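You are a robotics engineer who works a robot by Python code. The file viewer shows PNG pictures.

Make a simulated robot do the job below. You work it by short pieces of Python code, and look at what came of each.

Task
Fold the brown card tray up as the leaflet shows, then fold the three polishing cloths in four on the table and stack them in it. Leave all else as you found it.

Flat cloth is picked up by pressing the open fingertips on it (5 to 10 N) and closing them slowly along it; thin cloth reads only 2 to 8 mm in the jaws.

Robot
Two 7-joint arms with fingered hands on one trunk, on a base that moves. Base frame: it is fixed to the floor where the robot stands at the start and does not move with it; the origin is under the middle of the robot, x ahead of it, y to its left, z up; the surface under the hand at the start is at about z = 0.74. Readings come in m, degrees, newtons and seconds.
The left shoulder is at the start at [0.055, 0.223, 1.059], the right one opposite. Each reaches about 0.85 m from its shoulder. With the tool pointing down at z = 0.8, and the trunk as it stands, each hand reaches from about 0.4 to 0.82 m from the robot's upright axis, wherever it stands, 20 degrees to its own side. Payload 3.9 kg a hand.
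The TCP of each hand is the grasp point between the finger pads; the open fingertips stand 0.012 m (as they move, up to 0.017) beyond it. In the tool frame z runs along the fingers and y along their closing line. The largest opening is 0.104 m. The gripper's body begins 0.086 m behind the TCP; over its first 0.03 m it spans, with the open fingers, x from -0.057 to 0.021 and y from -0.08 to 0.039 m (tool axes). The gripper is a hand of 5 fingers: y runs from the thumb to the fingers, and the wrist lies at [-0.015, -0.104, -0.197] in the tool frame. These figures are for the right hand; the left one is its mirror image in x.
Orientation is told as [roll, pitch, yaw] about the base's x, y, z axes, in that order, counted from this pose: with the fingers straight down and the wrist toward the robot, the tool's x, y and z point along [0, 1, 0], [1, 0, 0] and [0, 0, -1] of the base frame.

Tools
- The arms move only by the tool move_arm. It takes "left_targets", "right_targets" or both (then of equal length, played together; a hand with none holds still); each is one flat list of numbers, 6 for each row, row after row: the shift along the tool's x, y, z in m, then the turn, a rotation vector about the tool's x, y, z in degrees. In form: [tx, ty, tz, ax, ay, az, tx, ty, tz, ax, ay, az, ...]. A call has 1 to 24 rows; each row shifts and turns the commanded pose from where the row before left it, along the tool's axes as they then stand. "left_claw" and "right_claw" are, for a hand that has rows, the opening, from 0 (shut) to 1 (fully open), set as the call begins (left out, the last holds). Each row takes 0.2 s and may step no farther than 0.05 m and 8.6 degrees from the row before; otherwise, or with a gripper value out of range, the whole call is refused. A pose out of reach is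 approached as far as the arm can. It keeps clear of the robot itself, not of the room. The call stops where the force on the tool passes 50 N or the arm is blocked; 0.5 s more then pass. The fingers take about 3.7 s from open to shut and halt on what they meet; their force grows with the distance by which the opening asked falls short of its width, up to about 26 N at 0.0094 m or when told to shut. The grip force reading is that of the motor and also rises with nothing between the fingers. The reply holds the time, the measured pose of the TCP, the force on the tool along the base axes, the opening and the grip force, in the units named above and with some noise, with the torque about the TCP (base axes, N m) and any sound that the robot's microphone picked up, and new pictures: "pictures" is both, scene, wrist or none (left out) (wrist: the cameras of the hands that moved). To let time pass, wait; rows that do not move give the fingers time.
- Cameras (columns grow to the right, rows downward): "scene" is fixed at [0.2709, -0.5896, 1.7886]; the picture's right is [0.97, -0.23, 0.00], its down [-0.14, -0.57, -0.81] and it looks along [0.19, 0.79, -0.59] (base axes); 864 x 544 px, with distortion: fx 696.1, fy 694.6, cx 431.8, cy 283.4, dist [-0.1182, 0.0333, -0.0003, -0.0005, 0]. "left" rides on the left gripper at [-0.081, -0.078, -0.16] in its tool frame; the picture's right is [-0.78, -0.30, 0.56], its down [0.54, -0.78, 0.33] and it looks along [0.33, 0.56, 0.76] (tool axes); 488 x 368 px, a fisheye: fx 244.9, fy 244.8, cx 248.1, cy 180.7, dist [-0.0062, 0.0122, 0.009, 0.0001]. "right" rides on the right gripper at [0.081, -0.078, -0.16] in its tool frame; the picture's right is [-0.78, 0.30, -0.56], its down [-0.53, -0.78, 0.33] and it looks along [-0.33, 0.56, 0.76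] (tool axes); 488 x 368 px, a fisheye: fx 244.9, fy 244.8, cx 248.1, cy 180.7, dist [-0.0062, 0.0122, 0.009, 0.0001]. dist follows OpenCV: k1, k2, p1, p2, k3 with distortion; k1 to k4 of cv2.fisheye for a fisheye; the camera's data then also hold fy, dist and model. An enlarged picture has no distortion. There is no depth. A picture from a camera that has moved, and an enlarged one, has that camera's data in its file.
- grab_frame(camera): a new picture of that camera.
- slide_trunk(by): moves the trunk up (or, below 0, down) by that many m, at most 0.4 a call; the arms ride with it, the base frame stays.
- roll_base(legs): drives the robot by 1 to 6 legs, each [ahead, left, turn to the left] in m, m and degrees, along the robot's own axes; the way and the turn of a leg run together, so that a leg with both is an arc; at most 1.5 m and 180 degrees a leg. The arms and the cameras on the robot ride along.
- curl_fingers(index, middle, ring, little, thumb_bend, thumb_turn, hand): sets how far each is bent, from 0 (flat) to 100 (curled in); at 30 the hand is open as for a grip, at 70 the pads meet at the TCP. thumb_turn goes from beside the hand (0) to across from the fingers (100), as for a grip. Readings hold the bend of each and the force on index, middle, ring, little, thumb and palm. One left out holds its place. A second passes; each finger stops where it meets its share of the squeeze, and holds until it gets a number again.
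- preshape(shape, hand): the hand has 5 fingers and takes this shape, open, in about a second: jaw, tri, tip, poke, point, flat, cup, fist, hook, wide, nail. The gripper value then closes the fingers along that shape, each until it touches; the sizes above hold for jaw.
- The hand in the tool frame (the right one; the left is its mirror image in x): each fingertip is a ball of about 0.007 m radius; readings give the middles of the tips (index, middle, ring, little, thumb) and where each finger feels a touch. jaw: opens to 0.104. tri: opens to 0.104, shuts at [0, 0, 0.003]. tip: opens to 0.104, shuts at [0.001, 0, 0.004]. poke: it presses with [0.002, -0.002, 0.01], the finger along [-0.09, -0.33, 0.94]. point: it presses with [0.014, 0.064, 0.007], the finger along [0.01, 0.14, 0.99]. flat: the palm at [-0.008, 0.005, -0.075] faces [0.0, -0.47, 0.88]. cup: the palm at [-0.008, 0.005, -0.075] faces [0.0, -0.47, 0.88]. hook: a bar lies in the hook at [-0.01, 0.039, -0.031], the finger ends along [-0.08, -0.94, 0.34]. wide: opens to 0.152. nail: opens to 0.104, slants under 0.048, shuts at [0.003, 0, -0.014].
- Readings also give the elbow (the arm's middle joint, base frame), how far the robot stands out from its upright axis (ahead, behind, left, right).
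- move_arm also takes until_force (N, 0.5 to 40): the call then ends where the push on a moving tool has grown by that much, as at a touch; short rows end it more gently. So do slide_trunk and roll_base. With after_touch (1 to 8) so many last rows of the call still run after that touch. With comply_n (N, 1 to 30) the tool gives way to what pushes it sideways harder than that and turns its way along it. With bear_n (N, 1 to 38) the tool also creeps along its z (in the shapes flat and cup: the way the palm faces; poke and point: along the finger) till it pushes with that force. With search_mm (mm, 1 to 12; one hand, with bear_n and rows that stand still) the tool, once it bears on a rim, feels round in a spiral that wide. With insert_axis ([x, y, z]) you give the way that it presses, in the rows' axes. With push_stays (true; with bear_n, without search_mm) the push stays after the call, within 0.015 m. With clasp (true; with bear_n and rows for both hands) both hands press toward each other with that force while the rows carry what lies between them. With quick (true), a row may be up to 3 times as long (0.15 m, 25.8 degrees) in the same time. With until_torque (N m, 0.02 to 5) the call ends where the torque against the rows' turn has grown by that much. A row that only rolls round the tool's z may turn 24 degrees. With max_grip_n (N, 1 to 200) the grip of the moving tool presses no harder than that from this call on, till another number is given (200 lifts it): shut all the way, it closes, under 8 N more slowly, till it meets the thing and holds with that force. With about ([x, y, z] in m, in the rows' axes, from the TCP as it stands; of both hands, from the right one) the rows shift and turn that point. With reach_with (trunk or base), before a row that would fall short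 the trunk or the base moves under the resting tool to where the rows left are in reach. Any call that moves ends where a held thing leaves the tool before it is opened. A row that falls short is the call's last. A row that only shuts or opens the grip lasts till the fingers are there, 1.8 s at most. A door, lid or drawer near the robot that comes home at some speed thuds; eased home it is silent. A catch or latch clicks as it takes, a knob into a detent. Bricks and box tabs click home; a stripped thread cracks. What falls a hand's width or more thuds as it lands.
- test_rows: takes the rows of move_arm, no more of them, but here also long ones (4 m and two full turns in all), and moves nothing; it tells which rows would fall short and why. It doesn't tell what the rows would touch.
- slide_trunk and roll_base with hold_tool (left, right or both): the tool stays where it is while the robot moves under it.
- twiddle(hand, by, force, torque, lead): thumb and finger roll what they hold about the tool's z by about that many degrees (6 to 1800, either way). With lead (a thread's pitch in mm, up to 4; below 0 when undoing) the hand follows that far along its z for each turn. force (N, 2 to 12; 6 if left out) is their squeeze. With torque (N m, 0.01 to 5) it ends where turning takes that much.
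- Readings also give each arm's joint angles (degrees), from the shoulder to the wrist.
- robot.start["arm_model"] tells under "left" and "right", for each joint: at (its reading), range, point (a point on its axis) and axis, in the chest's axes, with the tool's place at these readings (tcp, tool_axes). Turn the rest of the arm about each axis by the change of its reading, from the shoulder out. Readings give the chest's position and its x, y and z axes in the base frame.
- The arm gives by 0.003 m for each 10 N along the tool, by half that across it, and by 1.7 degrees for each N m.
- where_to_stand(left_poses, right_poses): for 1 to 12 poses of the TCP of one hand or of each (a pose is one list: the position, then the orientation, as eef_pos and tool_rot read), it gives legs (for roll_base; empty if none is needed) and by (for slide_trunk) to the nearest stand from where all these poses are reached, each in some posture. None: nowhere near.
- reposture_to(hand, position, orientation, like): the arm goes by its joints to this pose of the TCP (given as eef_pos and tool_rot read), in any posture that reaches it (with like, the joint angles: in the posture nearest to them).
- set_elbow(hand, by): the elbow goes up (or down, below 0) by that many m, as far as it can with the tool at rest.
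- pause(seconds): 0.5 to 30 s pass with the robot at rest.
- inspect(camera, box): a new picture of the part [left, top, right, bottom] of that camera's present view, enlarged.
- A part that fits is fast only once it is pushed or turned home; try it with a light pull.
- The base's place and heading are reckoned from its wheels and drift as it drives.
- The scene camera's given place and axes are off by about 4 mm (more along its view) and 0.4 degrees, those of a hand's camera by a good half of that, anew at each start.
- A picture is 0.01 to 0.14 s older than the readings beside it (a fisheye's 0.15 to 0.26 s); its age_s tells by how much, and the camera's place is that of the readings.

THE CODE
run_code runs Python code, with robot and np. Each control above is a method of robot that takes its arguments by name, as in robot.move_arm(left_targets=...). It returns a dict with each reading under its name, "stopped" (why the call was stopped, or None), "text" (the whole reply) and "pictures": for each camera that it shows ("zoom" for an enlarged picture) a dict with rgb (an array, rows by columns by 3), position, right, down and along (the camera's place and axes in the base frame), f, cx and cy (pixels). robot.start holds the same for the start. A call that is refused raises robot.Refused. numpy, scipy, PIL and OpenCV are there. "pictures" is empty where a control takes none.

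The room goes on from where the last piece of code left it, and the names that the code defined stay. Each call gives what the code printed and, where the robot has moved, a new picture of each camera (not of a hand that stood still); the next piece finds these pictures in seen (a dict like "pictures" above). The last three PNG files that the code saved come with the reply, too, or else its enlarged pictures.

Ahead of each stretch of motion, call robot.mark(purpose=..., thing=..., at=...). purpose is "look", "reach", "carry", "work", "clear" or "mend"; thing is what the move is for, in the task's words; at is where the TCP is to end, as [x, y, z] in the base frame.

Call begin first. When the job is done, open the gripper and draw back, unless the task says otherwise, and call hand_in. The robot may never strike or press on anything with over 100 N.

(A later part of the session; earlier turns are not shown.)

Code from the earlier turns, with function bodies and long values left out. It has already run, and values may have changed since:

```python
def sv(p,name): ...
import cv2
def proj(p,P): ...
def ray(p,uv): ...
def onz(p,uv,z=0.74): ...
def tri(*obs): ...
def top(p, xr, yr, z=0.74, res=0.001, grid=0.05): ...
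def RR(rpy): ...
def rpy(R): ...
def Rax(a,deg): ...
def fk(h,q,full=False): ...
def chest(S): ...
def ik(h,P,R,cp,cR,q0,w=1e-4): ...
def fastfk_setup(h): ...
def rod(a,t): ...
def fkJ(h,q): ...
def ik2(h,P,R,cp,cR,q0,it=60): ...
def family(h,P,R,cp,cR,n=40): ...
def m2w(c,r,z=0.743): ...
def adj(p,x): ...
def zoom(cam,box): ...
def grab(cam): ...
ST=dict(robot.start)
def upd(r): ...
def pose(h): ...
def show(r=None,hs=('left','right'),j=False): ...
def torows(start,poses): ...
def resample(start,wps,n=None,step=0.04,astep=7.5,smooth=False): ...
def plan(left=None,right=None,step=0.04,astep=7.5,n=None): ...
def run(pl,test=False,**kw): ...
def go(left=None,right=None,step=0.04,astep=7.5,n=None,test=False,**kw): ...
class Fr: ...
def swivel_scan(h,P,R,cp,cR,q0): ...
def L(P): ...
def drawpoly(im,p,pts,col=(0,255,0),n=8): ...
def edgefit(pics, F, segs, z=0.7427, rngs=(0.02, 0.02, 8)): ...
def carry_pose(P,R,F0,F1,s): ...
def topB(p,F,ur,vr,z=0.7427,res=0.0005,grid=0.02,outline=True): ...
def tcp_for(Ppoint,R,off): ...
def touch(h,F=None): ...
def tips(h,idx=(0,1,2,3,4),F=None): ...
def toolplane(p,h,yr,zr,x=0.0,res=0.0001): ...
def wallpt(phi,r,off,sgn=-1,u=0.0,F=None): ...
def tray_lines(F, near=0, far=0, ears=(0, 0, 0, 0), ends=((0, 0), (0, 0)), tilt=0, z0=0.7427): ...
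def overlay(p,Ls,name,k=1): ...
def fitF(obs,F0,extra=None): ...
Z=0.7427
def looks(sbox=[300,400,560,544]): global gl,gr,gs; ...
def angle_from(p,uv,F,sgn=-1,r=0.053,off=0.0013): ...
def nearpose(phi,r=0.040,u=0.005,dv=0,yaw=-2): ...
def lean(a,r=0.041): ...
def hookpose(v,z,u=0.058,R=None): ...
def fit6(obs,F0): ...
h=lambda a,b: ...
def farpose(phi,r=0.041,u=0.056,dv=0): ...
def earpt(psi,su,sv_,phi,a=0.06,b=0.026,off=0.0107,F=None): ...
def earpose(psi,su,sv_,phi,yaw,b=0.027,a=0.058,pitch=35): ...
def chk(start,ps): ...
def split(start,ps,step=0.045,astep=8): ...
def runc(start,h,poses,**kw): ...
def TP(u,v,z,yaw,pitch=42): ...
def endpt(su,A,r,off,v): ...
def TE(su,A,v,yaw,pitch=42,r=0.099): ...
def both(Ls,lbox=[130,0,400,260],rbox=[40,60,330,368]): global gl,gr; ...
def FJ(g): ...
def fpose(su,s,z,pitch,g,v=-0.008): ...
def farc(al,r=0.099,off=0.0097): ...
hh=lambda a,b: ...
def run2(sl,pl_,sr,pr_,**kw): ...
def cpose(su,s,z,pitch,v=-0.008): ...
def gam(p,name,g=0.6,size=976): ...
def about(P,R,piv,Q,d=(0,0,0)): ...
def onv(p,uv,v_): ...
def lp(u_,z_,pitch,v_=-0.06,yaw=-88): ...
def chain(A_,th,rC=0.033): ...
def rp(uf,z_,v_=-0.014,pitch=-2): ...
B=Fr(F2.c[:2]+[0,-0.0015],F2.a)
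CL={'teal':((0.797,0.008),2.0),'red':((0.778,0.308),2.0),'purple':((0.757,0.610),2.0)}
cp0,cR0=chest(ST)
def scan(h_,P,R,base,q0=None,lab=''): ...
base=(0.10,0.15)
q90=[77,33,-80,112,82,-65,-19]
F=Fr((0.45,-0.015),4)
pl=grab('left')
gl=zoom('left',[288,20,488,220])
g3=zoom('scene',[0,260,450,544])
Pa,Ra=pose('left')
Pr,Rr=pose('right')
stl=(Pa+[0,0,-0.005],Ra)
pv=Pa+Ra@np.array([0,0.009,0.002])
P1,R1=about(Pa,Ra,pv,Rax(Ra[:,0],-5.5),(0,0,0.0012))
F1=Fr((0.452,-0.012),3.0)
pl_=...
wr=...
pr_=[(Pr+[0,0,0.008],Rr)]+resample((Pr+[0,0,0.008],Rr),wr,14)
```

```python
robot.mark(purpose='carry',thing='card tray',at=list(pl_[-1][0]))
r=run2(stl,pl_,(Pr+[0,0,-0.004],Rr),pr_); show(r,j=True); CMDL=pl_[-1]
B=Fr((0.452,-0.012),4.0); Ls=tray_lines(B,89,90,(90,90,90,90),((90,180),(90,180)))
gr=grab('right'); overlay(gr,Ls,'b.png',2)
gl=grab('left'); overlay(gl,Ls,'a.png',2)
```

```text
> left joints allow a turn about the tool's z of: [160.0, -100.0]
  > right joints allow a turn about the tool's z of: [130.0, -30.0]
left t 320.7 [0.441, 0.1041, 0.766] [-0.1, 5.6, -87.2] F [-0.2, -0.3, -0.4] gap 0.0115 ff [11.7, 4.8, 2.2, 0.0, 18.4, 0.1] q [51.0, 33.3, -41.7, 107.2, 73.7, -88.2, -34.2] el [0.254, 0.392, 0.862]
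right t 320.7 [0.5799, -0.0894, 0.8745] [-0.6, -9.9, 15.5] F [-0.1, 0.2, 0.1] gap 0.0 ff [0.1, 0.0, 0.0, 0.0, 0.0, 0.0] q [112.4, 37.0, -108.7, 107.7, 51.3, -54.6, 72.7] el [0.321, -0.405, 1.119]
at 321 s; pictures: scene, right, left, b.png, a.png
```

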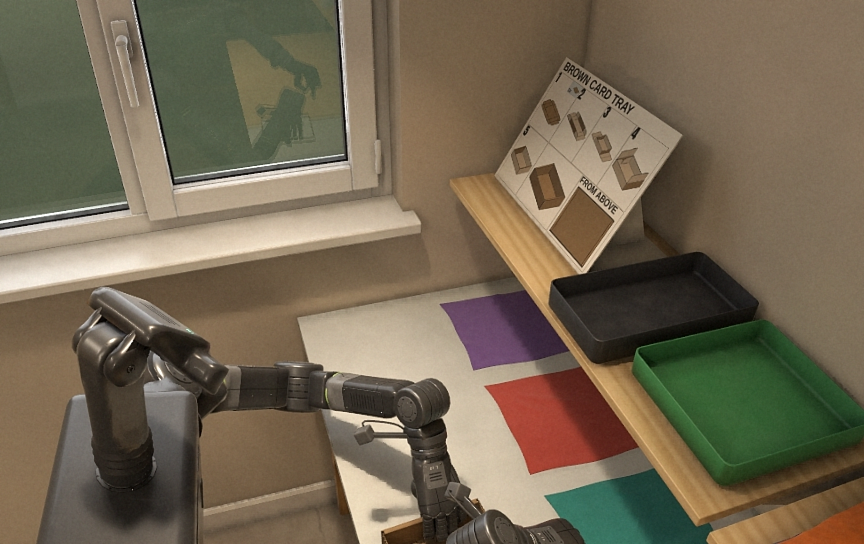

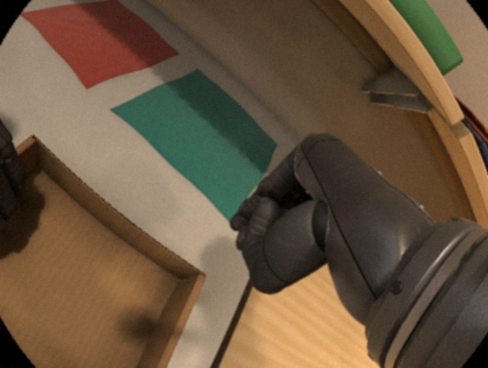

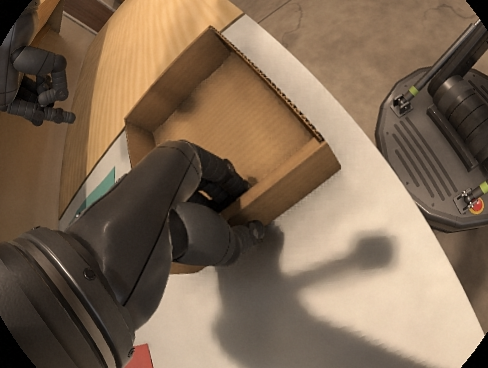

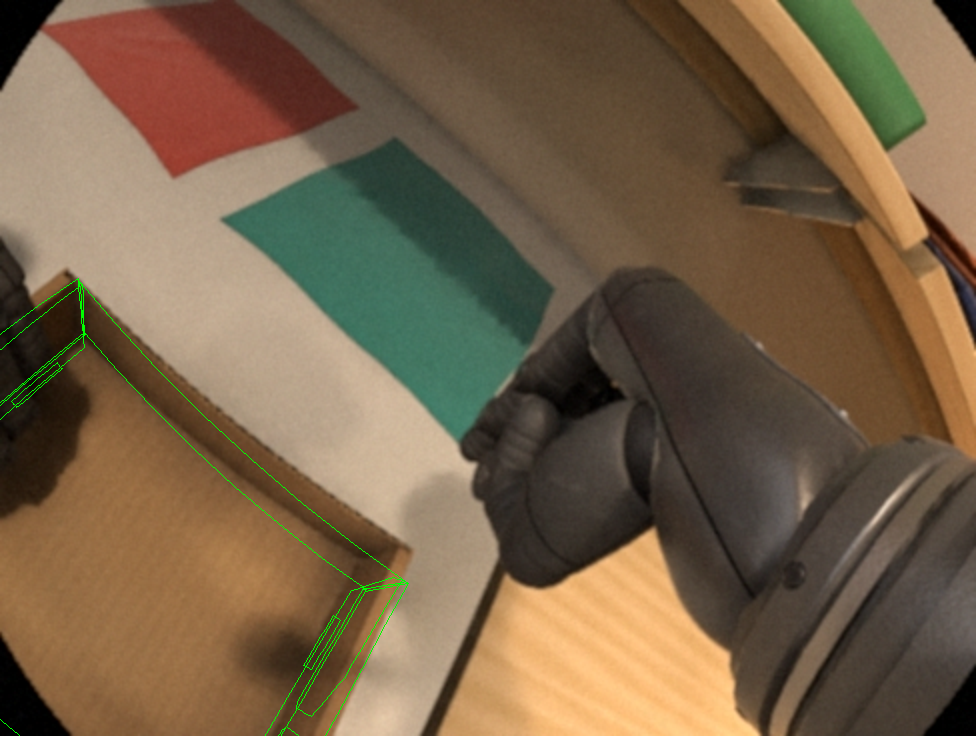

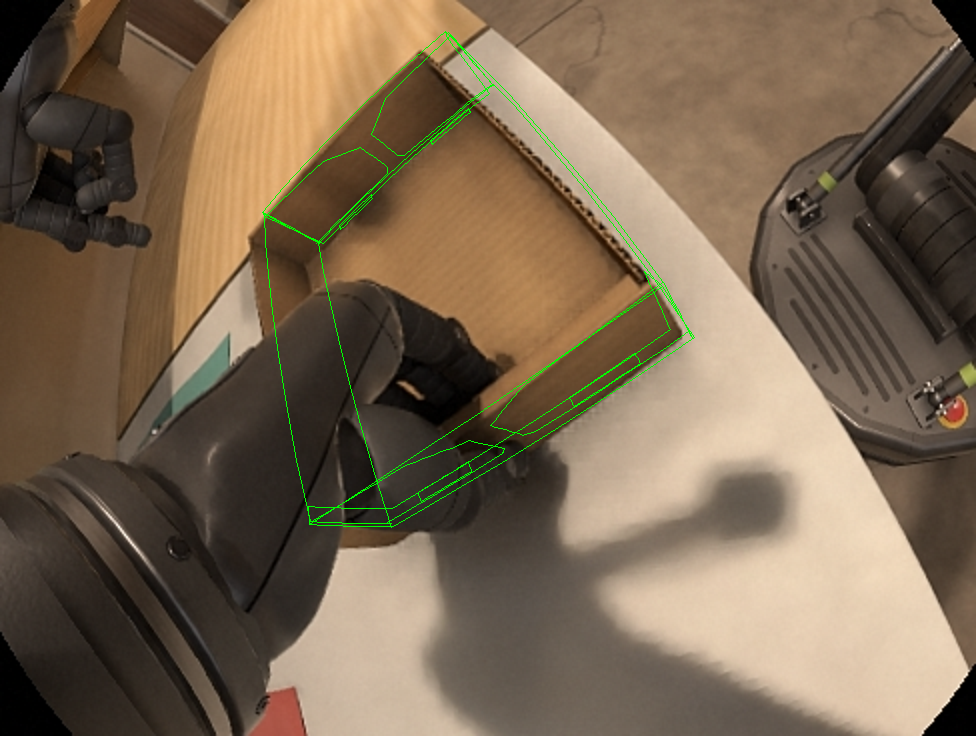

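```python
def outline(p,mask_fn,z=0.742):
    m=mask_fn(p['rgb'].astype(int)).astype(np.uint8)
    m=cv2.morphologyEx(m,cv2.MORPH_OPEN,np.ones((3,3),np.uint8))
    cs,_=cv2.findContours(m,cv2.RETR_EXTERNAL,cv2.CHAIN_APPROX_NONE); c_=max(cs,key=cv2.contourArea)[:,0,:]
    return np.array([onz(p,uv,z) for uv in c_[::2]])
M={'red':lambda a:(a[...,0]>1.9*a[...,1])&(a[...,0]>40),'teal':lambda a:(a[...,1]>1.15*a[...,0])&(a[...,2]>0.72*a[...,1]),'purple':lambda a:(a[...,2]>1.12*a[...,1])&(a[...,0]>1.1*a[...,1])}
g1=zoom('right',[10,0,190,180]); g2=zoom('right',[100,55,290,245])
t1=top(g1,(0.6,0.98),(0.12,0.5),0.742,0.0005,0.05); t1.save('a.png')
t2=top(g2,(0.62,1.0),(-0.18,0.2),0.742,0.0005,0.05); t2.save('b.png')
for nm,uv in [('red nr',(174,178)),('red fr',(358,107)),('red nl',(42,27)),('teal nl',(221,218)),('teal fl',(397,138)),('teal fr',(555,290)),('teal nr',(461,443))]: print(nm,onz(gr,hh(*uv),0.742).round(4))
F1=fitF([(gr,hh(68,270),(0.113,0.0885,Z+0.053)),(gr,hh(411,550),(-0.113,0.0885,Z+0.053)),(gl,hh(421,51),(-0.113,-0.0885,Z+0.053)),(gl,hh(249,241),(-0.113,0.0885,Z+0.053)),(gl,hh(683,335),(0.113,-0.0885,Z-0.002))],B); B=F1
```

```text
red nr [0.6548 0.1818 0.742 ]
red fr [0.9025 0.1965 0.742 ]
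red nl [0.6443 0.4269 0.742 ]
teal nl [0.6637 0.1295 0.742 ]
teal fl [0.9121 0.1388 0.742 ]
teal fr [ 0.9255 -0.1054  0.742 ]
teal nr [ 0.6792 -0.1142  0.742 ]
fit [ 0.4617 -0.0098  8.5122] res mm [3.5 3.9 2.8 2.  3.3]
at 321 s; pictures: a.png, b.png
```

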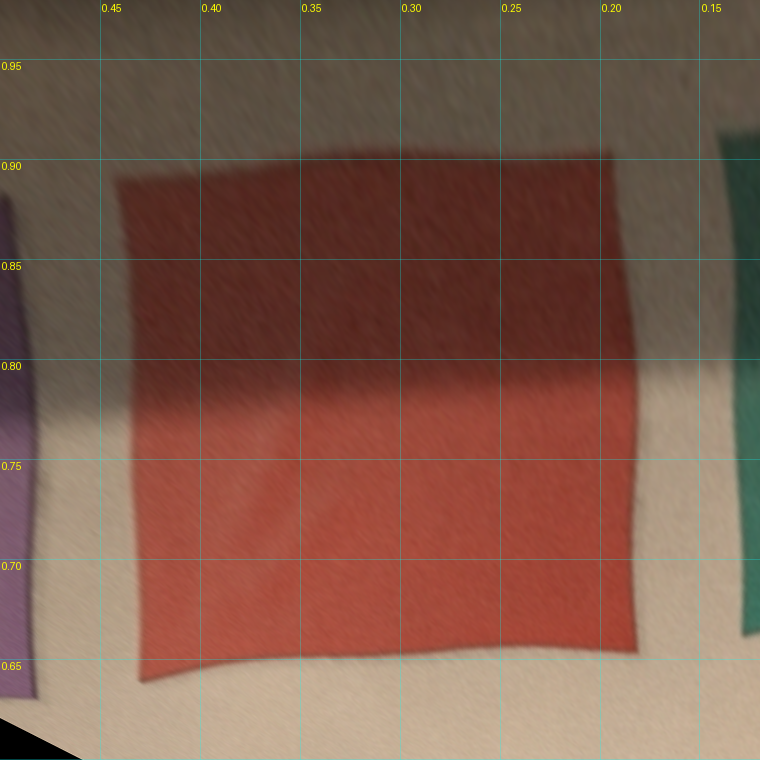

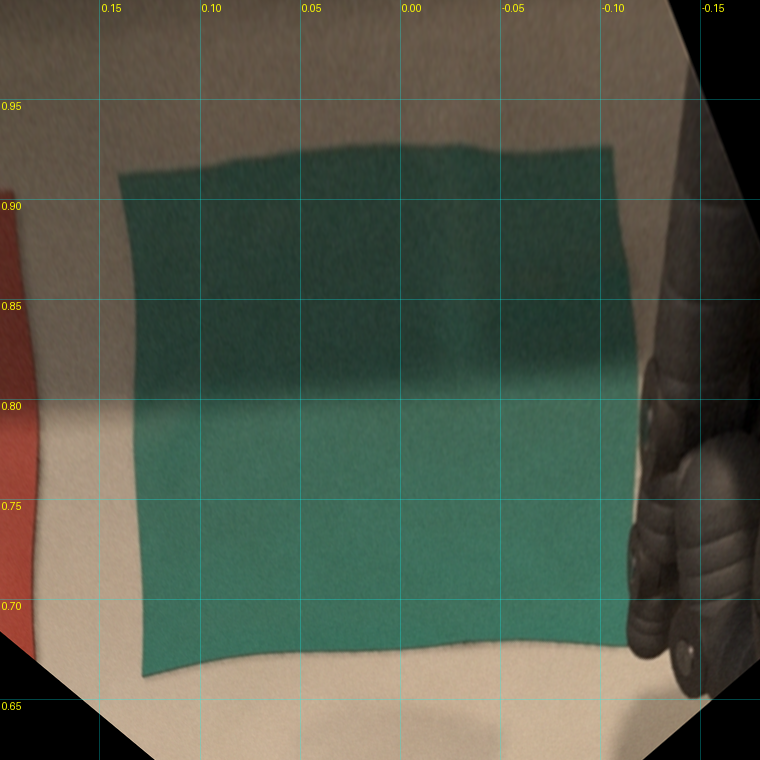

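```python
CL={'teal':Fr((0.796,0.007),3.3),'red':Fr((0.7735,0.308),3.3),'purple':Fr((0.754,0.610),3.3)}
def HP(F,side,v,z,pitch,du=0.1,yaw=4,roll=2):  # side +1 left, -1 right
    return F.w(side*du,v,z),F.R(-side*yaw,pitch,-side*roll)
BASE=np.array([0.085,0.15,0])
Pa,Ra=pose('left')
tl=HP(CL['red'],1,-0.115,0.845,18); tr=HP(CL['red'],-1,-0.115,0.845,18)
tl=(tl[0]-BASE,tl[1]); tr=(tr[0]-BASE,tr[1])
u_=-Ra[:,1]*np.array([1,1,0])
pl_=[(Pa,Ra),(Pa-u_*0.003,Ra),(Pa-u_*0.005+[0,0,0.004],Ra),(Pa-u_*0.006+[0,0,0.025],Ra),(Pa-u_*0.006+[0,0,0.055],Ra)]
pl_+=resample(pl_[-1],[(Pa+np.array([0.02,0.04,0.085]),RR([0,0,-68])),tl],12)
Pr,Rr=pose('right')
pr_=[(Pr,Rr)]*9+resample((Pr,Rr),[tr],8)
print(robot.test_rows(left_targets=torows((Pa,Ra),pl_),right_targets=torows((Pr,Rr),pr_))['text']); print(tl[0],tr[0])
```

```text
every row is in reach
left fingertips at the last pose, as now bent (base frame): [[0.587, 0.244, 0.848], [0.586, 0.261, 0.847], [0.583, 0.278, 0.851], [0.58, 0.294, 0.86], [0.567, 0.25, 0.843]]
right fingertips at the last pose, as now bent (base frame): [[0.58, 0.054, 0.841], [0.563, 0.039, 0.887], [0.56, 0.023, 0.894], [0.558, 0.01, 0.9], [0.563, 0.055, 0.883]]
[0.5679 0.2512 0.845 ] [0.5794 0.0515 0.845 ]
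at 321 s; pictures: scene
```

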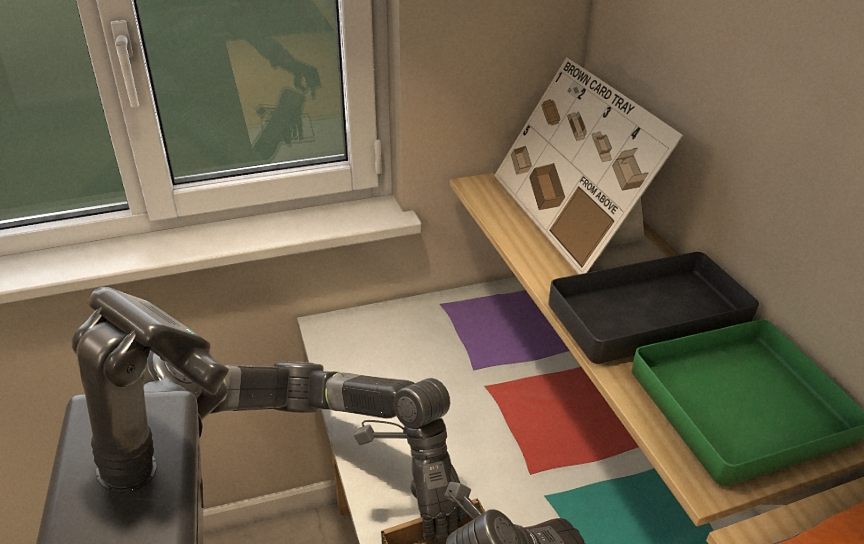

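```python
robot.mark(purpose='clear',thing='card tray',at=list(tl[0]))
r=upd(robot.preshape(shape='jaw',hand='right'))
pl2=[pl_[0]]+pl_; pr2=[pr_[0]]+pr_
r=run2((Pa,Ra),pl2,(Pr,Rr),pr2,left_claw=0.45,right_claw=0.45); show(r,j=True); print(ST['stands out'])
Ls=tray_lines(B,89,90,(90,90,90,90),((90,180),(90,180)))
gr=grab('right'); overlay(gr,Ls,'b.png',2)
gl=grab('left'); overlay(gl,Ls,'a.png',2)
```

```text
> left joints allow a turn about the tool's z of: [210.0, -100.0]
  > right joints allow a turn about the tool's z of: [130.0, -60.0]
left t 327.8 [0.5676, 0.2516, 0.8442] [-2.1, -17.7, -0.6] F [-0.3, -0.1, -0.8] gap 0.0483 ff [0.0, 0.0, 0.1, 0.1, 0.0, 0.0] q [38.2, 39.4, -20.0, 117.8, 25.3, -77.0, 33.3] el [0.197, 0.426, 0.844]
right t 327.8 [0.5798, 0.0527, 0.8445] [1.8, -17.9, 7.4] F [-0.2, 0.3, 0.2] gap 0.0465 ff [0.0, 0.0, 0.0, 0.0, 0.0, 0.0] q [103.6, 13.2, -105.9, 99.3, 34.4, -69.8, 97.2] el [0.377, -0.279, 1.08]
[0.64, 0.42, 0.5, 0.34]
at 328 s; pictures: scene, right, left, b.png, a.png
```

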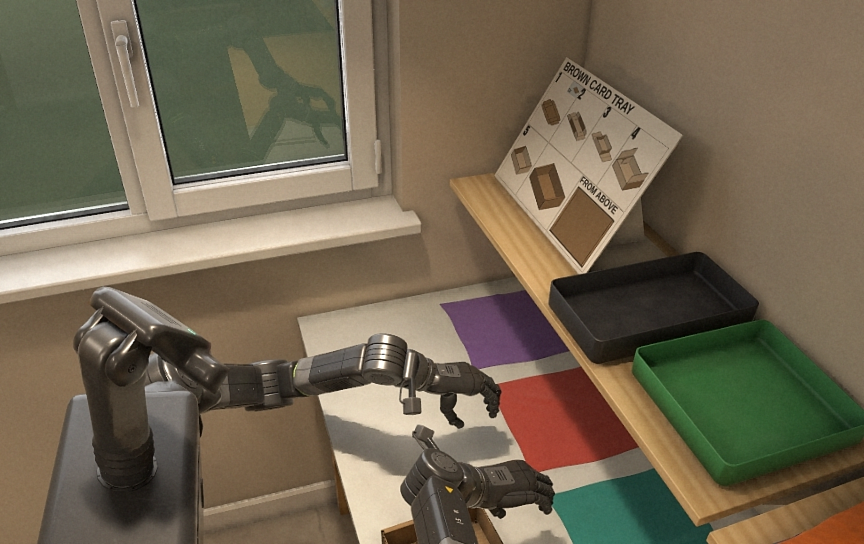

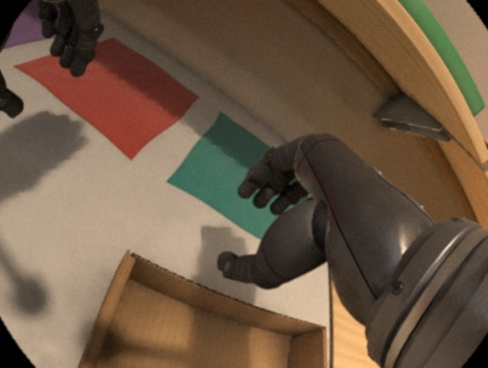

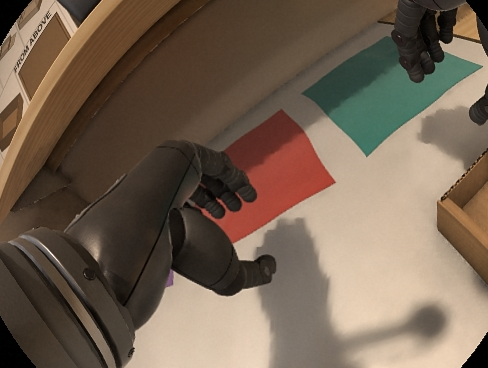

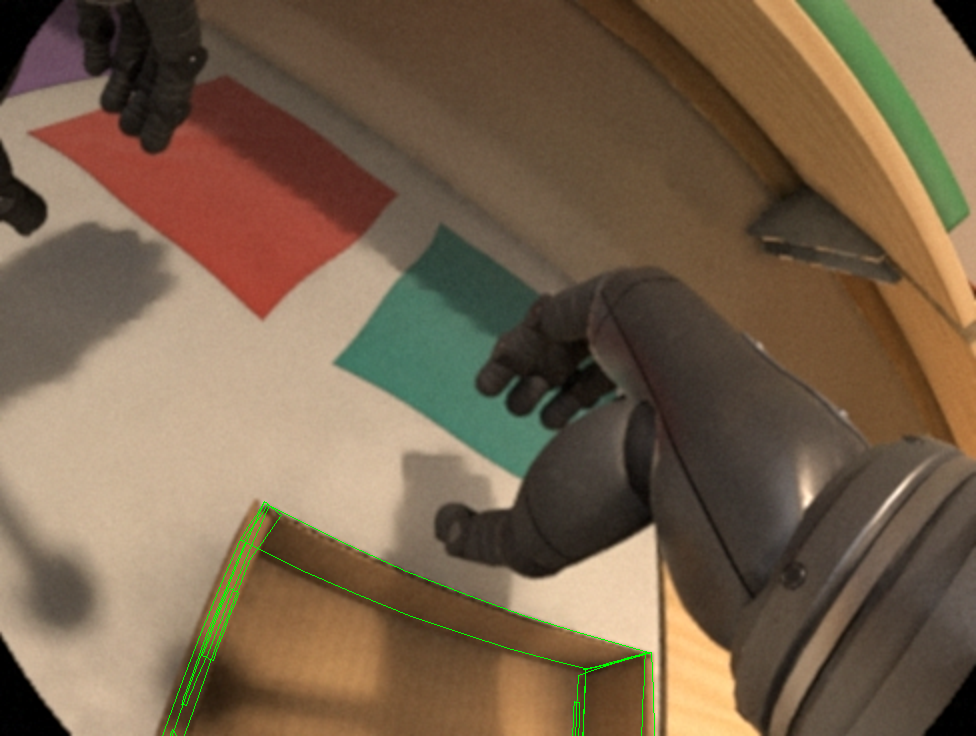

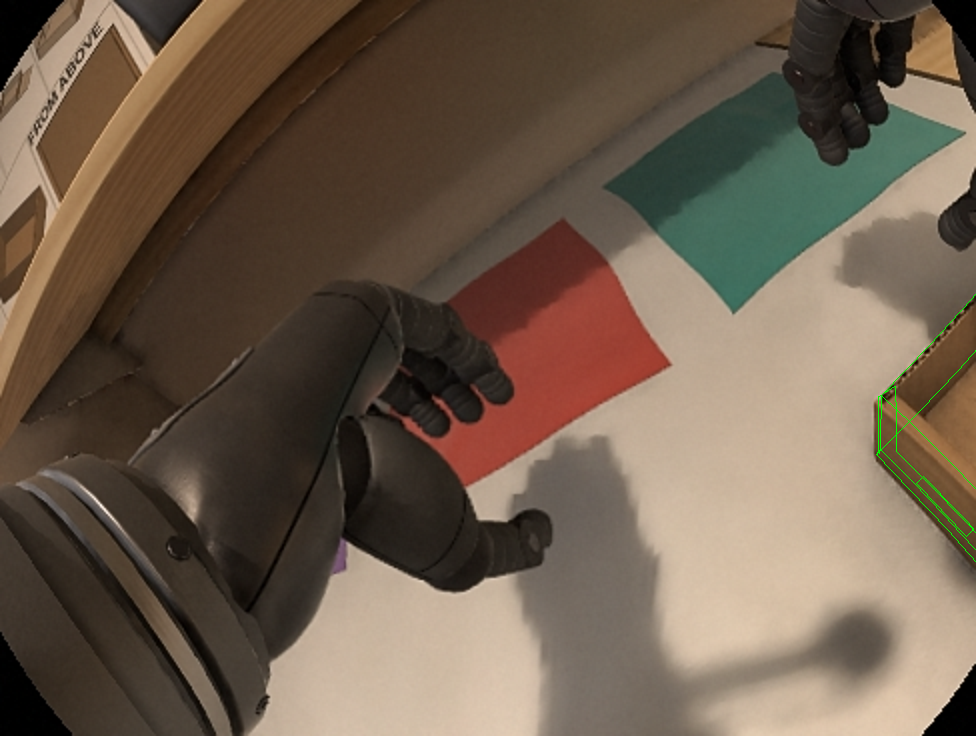

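```python
robot.mark(purpose='reach',thing='red polishing cloth',at=[float(x) for x in HP(CL['red'],1,0,0.753,1)[0]])
r=upd(robot.roll_base(legs=[[0.083,0.151,0.0]])); show(r,j=True); print(ST['robot x, y, heading'],ST['stands out'])
gr=grab('right'); gl=grab('left')
top(gr,(0.6,0.98),(0.05,0.55),0.742,0.0006,0.05).save('a.png'); top(gl,(0.6,0.98),(0.05,0.55),0.742,0.0006,0.05).save('b.png')
```

```text
left t 329.8 [0.6515, 0.401, 0.8436] [-2.1, -17.6, -0.8] F [-0.4, -0.4, -0.5] gap 0.0483 ff [0.0, 0.0, 0.0, 0.0, 0.2, 0.0] q [38.3, 39.3, -20.1, 117.7, 25.2, -77.0, 33.2] el [0.281, 0.576, 0.844]
right t 329.8 [0.6623, 0.2026, 0.844] [1.8, -17.8, 7.2] F [-0.3, 0.5, 0.3] gap 0.0465 ff [0.1, 0.0, 0.0, 0.0, 0.1, 0.0] q [103.6, 13.2, -105.9, 99.2, 34.4, -69.8, 97.1] el [0.458, -0.129, 1.08]
[0.0822, 0.1514, -0.2] [0.64, 0.42, 0.5, 0.34]
at 330 s; pictures: scene, right, left, a.png, b.png
```

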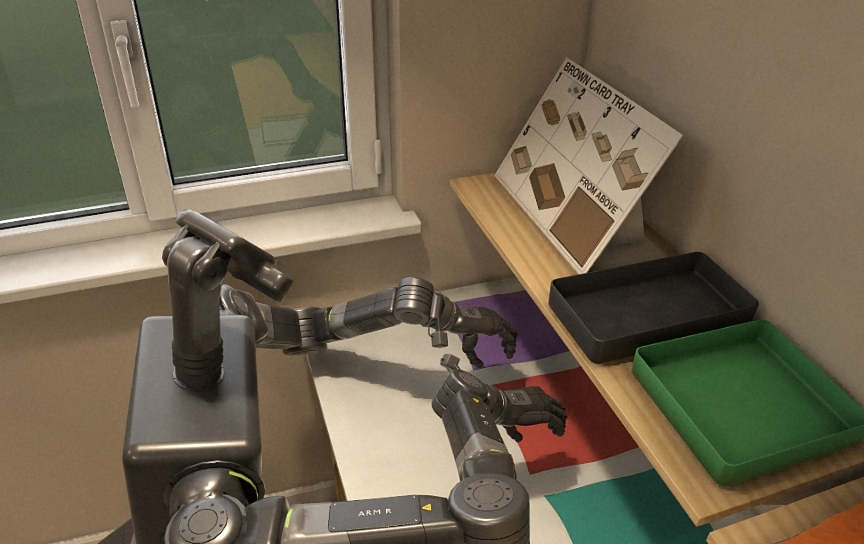

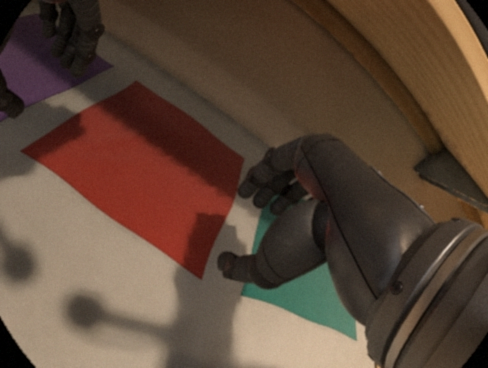

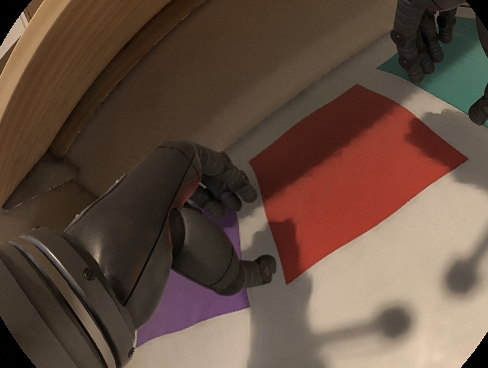

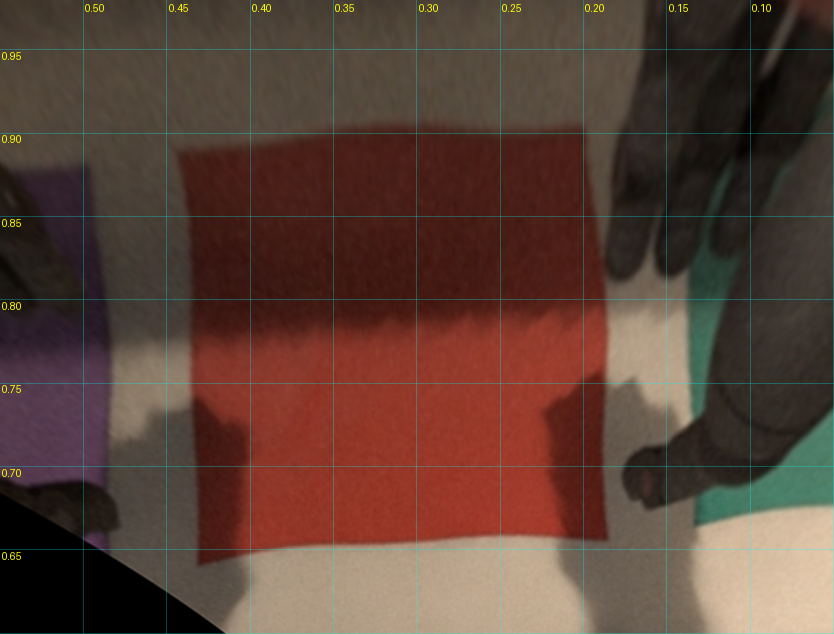

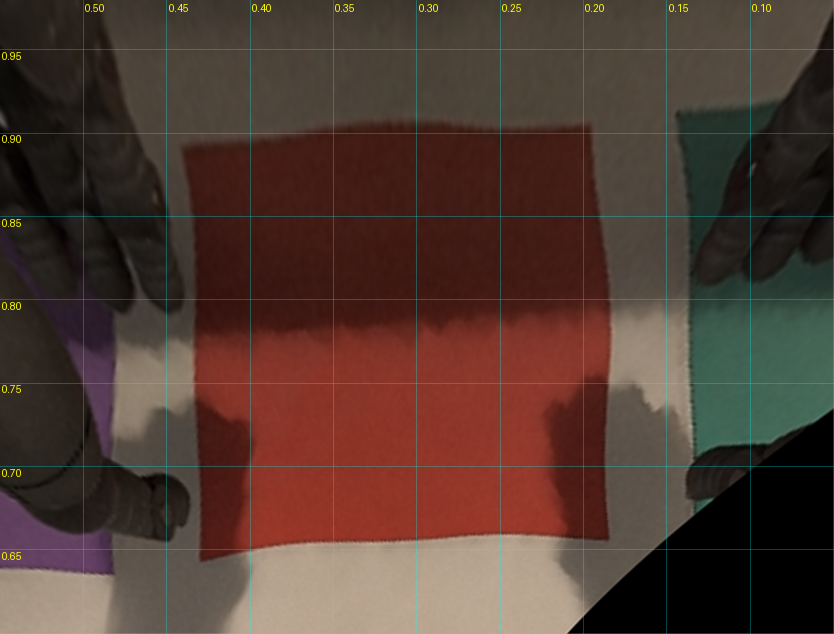

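```python
CL['red']=Fr((0.7748,0.310),3.0); F=CL['red']
wl=[HP(F,1,-0.03,0.79,6),HP(F,1,0,0.768,1.5),HP(F,1,0,0.757,1.5)]; wr=[HP(F,-1,-0.03,0.79,6),HP(F,-1,0,0.768,1.5),HP(F,-1,0,0.757,1.5)]
pl_=resample(pose('left'),wl[:2],5)+[wl[2]]; pr_=resample(pose('right'),wr[:2],5)+[wr[2]]
rt=robot.test_rows(left_targets=torows(pose('left'),pl_),right_targets=torows(pose('right'),pr_)); print(rt['text'])
if 'every row' in rt['text']:
    r=run2(pose('left'),pl_,pose('right'),pr_); show(r,j=True)
    r=upd(robot.move_arm(left_targets=[0]*6*4,right_targets=[0]*6*4,bear_n=7)); show(r); touch('left',F); touch('right',F)
```

```text
every row is in reach
left fingertips at the last pose, as now bent (base frame): [[0.8, 0.403, 0.755], [0.801, 0.42, 0.754], [0.801, 0.436, 0.758], [0.803, 0.451, 0.769], [0.738, 0.41, 0.755]]
right fingertips at the last pose, as now bent (base frame): [[0.809, 0.219, 0.754], [0.811, 0.202, 0.754], [0.814, 0.186, 0.757], [0.817, 0.17, 0.769], [0.749, 0.206, 0.754]]
  > left joints allow a turn about the tool's z of: [60.0, -90.0]
  > right joints allow a turn about the tool's z of: [30.0, -40.0]
left t 331.4 [0.7688, 0.4089, 0.7581] [-2.0, -1.4, -1.2] F [-0.1, -0.1, -0.3] gap 0.0483 ff [0.0, 0.0, 0.0, 0.0, 0.1, 0.1] q [57.7, 25.8, -28.9, 72.2, 31.2, -70.6, 17.0] el [0.375, 0.507, 0.875]
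right t 331.4 [0.7801, 0.2093, 0.7576] [1.9, -1.3, 7.3] F [-0.3, 0.2, 0.2] gap 0.0465 ff [0.0, 0.1, 0.0, 0.0, 0.0, 0.0] q [91.6, -3.4, -99.3, 44.3, 61.2, -50.6, 54.8] el [0.458, -0.034, 1.014]
  > left joints allow a turn about the tool's z of: [60.0, -90.0]
  > right joints allow a turn about the tool's z of: [30.0, -40.0]
left t 332.6 [0.7705, 0.4088, 0.7526] [-2.1, -1.4, -1.2] F [-0.3, 0.0, 9.2] gap 0.0481 ff [0.0, 0.0, 0.1, 0.0, 0.0, 0.1]
right t 332.6 [0.7796, 0.2099, 0.753] [2.0, -1.3, 7.3] F [0.0, -0.4, 6.9] gap 0.0466 ff [0.0, 0.0, 0.0, 0.0, 0.1, 0.0]
at 333 s; pictures: scene, right, left
```

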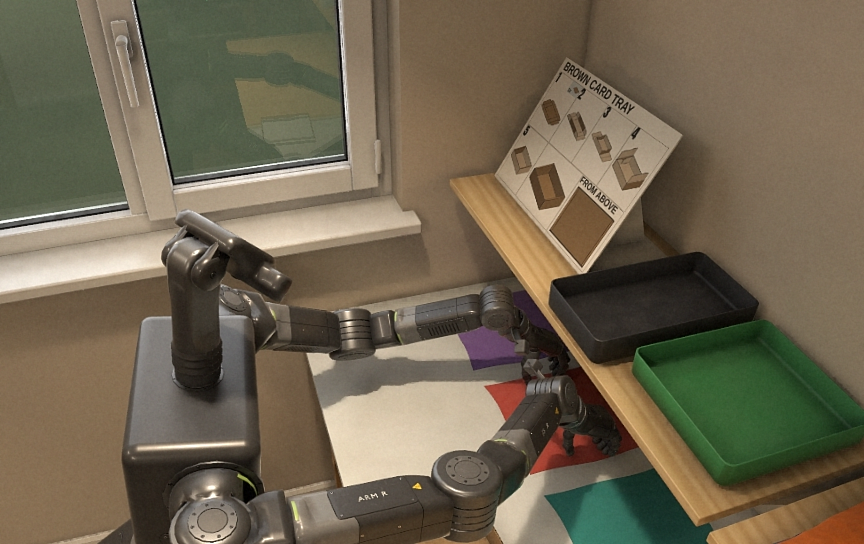

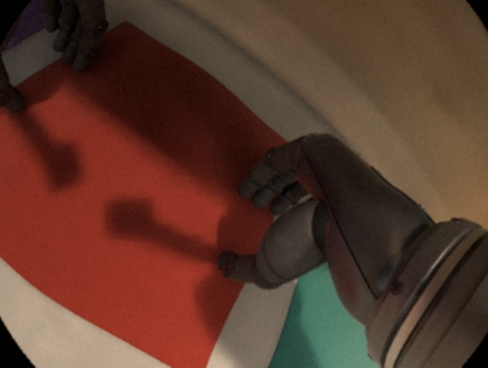

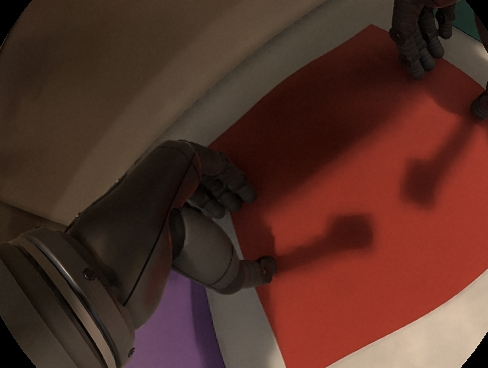

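```python
robot.mark(purpose='work',thing='red polishing cloth',at=list(pose('right')[0]))
r=upd(robot.move_arm(left_targets=[0]*6*10,right_targets=[0]*6*10,bear_n=7,left_claw=0.0,right_claw=0.0)); show(r); tips('left',(0,1,4),F); tips('right',(0,1,4),F); print(ST['left_gripper_force'],ST['right_gripper_force'])
gr=zoom('right',[0,0,368,368]); gam(gr,'a.png',0.6); gl=zoom('left',[120,0,488,368]); gam(gl,'b.png',0.6)
```

```text
> left joints allow a turn about the tool's z of: [60.0, -90.0]
  > right joints allow a turn about the tool's z of: [30.0, -40.0]
left t 337.2 [0.7703, 0.4075, 0.7528] [-2.1, -1.9, -1.3] F [-0.2, -2.8, 7.8] gap 0.0 ff [0.0, 0.1, 0.0, 0.0, 0.0, 0.0]
right t 337.2 [0.7801, 0.2115, 0.7536] [2.0, -1.7, 7.3] F [0.9, 2.2, 6.9] gap 0.0 ff [0.1, 0.0, 0.1, 0.0, 0.1, 0.0]
  tip left 0 [-0.0063, -0.0016, 0.0026] [ 0.0913 -0.0014  0.7504]
  tip left 1 [0.0132, 0.0034, 0.0042] [0.1103 0.0051 0.7482]
  tip left 4 [0.0012, -0.0062, 0.0027] [ 0.0992 -0.0054  0.7499]
  tip right 0 [0.0075, 0.0009, 0.0038] [-0.091   0.0006  0.7501]
  tip right 1 [-0.0106, 0.0019, 0.004] [-0.1089  0.0029  0.7493]
  tip right 4 [-0.0006, -0.0121, 0.0041] [-0.1    -0.0118  0.7491]
25.8 26.5
at 337 s; pictures: scene, right, left, a.png, b.png
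```

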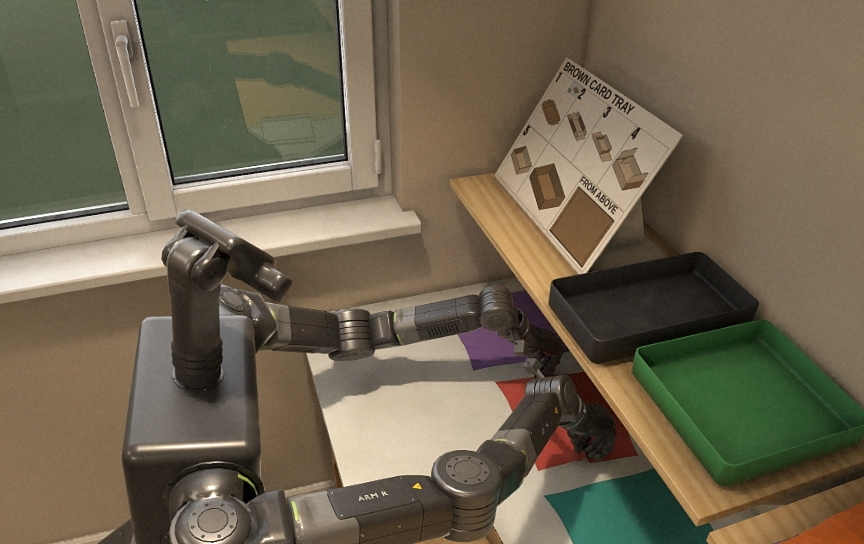

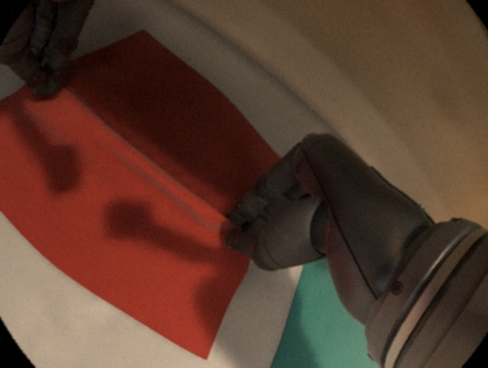

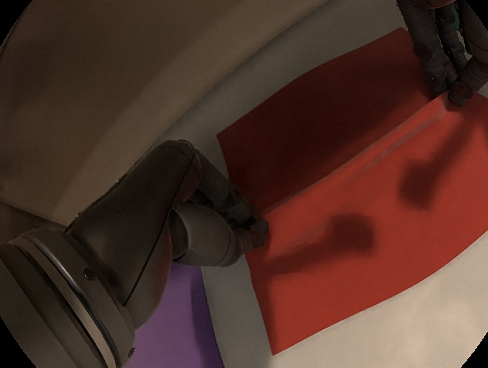

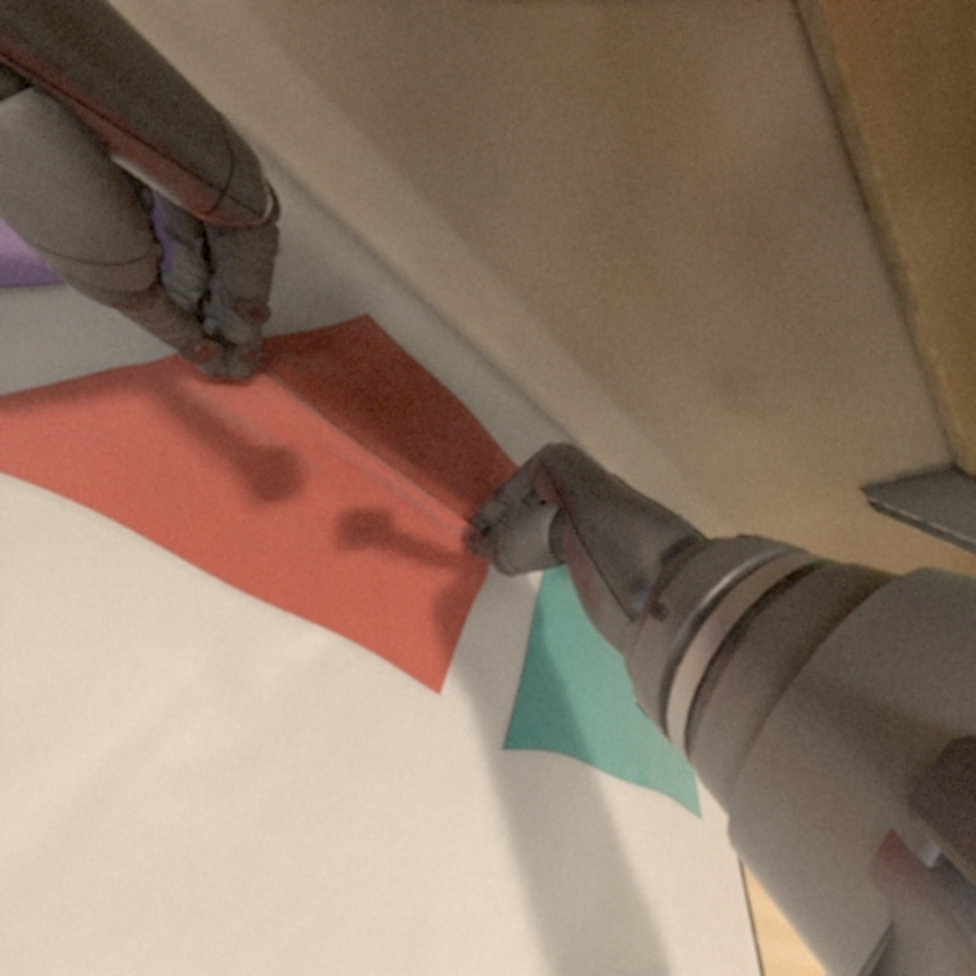

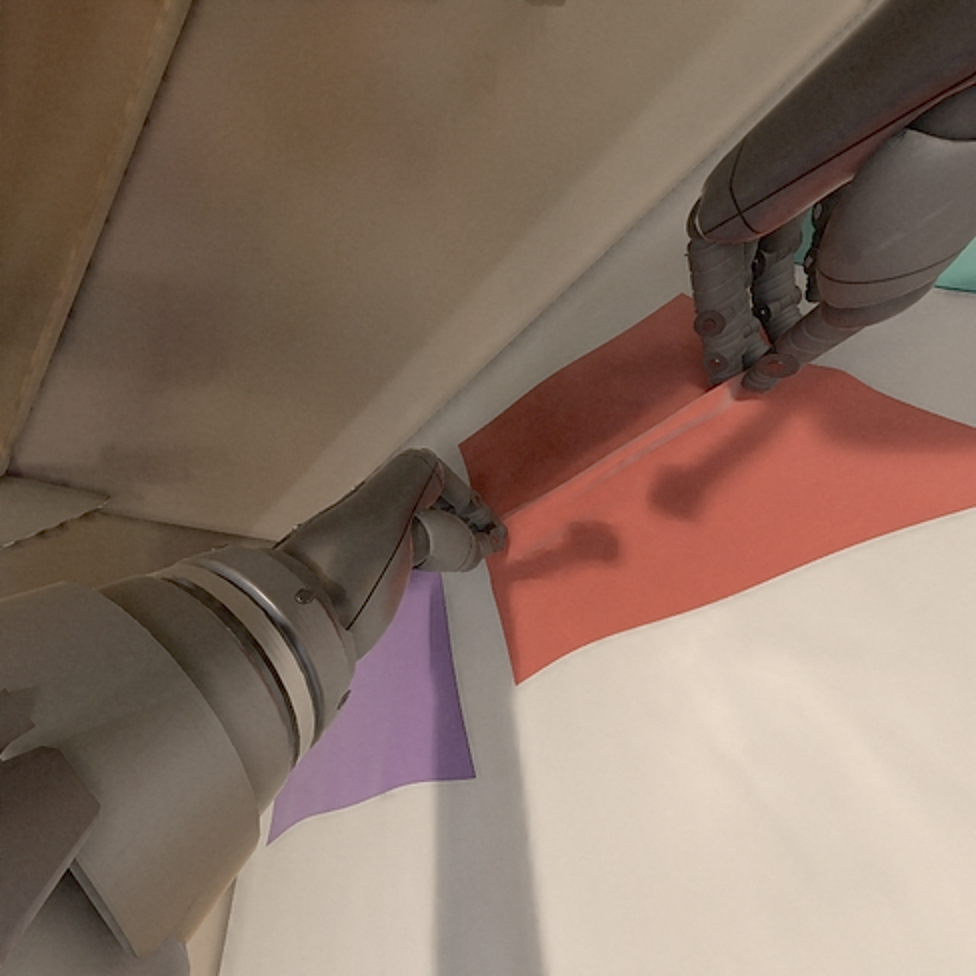

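```python
import inspect as _i
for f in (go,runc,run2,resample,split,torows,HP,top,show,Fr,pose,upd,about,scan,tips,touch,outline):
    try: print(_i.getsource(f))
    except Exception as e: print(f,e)
print(ST.keys())
for c in ('scene','left','right'):
    p=grab(c); sv(p,c+'.png')
```

```text
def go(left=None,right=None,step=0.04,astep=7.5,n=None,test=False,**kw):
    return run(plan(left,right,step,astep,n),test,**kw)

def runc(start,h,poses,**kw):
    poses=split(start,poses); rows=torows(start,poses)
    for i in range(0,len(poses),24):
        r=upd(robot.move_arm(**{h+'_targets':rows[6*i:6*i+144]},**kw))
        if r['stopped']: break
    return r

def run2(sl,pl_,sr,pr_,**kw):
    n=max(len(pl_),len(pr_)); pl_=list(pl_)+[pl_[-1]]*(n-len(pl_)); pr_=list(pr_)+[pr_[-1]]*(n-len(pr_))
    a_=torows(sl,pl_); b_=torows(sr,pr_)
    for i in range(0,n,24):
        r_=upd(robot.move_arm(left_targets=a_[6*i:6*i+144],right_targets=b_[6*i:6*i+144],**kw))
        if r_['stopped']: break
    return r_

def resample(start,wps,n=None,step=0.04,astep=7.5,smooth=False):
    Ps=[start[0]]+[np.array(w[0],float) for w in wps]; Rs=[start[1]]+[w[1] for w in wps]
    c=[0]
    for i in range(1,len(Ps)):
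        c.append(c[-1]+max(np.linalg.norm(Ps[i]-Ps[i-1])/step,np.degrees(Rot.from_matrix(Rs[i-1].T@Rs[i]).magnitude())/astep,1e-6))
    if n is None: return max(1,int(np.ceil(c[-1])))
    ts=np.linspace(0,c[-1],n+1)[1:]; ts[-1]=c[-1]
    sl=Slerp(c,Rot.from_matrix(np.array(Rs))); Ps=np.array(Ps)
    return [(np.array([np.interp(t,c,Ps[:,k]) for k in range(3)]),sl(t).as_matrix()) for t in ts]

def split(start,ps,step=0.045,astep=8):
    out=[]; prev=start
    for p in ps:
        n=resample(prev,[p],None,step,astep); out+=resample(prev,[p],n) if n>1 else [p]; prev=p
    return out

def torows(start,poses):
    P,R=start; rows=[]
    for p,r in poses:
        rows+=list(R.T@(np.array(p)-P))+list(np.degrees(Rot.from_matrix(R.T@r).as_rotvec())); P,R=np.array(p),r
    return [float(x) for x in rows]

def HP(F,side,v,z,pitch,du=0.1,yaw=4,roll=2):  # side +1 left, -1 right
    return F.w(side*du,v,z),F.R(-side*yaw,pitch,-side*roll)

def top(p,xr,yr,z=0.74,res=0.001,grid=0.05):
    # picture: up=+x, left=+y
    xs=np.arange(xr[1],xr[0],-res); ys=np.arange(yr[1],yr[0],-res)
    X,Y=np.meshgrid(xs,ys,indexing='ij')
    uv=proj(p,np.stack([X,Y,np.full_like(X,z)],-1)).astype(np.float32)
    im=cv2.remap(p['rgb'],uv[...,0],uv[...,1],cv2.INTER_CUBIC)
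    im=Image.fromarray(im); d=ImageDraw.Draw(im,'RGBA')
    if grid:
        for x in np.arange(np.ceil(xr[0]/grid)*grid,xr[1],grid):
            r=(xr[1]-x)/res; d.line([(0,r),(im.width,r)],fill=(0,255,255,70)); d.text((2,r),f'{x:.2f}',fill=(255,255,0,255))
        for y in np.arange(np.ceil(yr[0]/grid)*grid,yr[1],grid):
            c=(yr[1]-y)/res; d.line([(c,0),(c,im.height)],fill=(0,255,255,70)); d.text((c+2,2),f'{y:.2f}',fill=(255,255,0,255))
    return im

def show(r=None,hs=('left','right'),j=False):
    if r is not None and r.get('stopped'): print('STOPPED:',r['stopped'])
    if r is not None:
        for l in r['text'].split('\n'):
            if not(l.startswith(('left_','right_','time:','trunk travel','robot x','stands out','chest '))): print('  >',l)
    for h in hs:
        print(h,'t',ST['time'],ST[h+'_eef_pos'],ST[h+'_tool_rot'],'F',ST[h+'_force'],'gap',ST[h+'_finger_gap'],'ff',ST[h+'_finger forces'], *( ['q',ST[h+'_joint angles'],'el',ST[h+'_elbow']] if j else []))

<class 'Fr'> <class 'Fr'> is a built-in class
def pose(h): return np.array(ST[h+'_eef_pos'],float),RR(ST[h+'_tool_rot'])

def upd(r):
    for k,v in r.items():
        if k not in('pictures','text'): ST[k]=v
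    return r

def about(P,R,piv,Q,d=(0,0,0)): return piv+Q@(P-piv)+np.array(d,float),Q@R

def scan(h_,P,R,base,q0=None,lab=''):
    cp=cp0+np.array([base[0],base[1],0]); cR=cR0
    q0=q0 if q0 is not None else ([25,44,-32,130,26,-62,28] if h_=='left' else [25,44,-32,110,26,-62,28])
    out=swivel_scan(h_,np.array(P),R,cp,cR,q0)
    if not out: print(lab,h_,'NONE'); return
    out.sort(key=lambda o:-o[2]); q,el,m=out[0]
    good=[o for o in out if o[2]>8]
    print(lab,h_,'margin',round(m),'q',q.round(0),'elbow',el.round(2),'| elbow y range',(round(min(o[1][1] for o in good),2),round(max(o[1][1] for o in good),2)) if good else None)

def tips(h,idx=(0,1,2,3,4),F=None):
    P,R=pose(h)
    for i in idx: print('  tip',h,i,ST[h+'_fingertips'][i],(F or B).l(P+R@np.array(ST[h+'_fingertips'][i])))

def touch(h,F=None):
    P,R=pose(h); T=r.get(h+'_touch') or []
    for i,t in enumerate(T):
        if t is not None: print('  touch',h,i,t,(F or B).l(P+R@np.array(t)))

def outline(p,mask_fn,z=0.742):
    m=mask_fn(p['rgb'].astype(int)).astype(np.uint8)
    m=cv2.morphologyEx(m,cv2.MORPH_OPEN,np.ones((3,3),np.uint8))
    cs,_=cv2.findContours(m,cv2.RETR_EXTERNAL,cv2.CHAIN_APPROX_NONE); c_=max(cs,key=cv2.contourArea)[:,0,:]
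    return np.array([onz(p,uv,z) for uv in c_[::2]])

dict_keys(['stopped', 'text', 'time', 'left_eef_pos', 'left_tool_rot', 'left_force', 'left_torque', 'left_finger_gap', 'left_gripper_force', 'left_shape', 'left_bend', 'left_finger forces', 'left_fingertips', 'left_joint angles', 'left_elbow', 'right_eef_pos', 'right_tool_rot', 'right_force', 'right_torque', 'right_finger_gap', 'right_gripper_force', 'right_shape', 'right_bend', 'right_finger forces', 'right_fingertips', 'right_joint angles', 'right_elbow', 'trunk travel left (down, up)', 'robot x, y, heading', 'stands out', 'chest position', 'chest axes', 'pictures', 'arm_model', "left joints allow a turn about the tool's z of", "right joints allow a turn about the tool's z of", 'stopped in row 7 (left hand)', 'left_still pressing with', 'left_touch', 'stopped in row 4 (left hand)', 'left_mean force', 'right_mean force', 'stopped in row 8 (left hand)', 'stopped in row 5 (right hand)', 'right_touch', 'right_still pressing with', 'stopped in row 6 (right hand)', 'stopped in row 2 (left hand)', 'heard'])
at 337 s; pictures: scene.png, left.png, right.png
```

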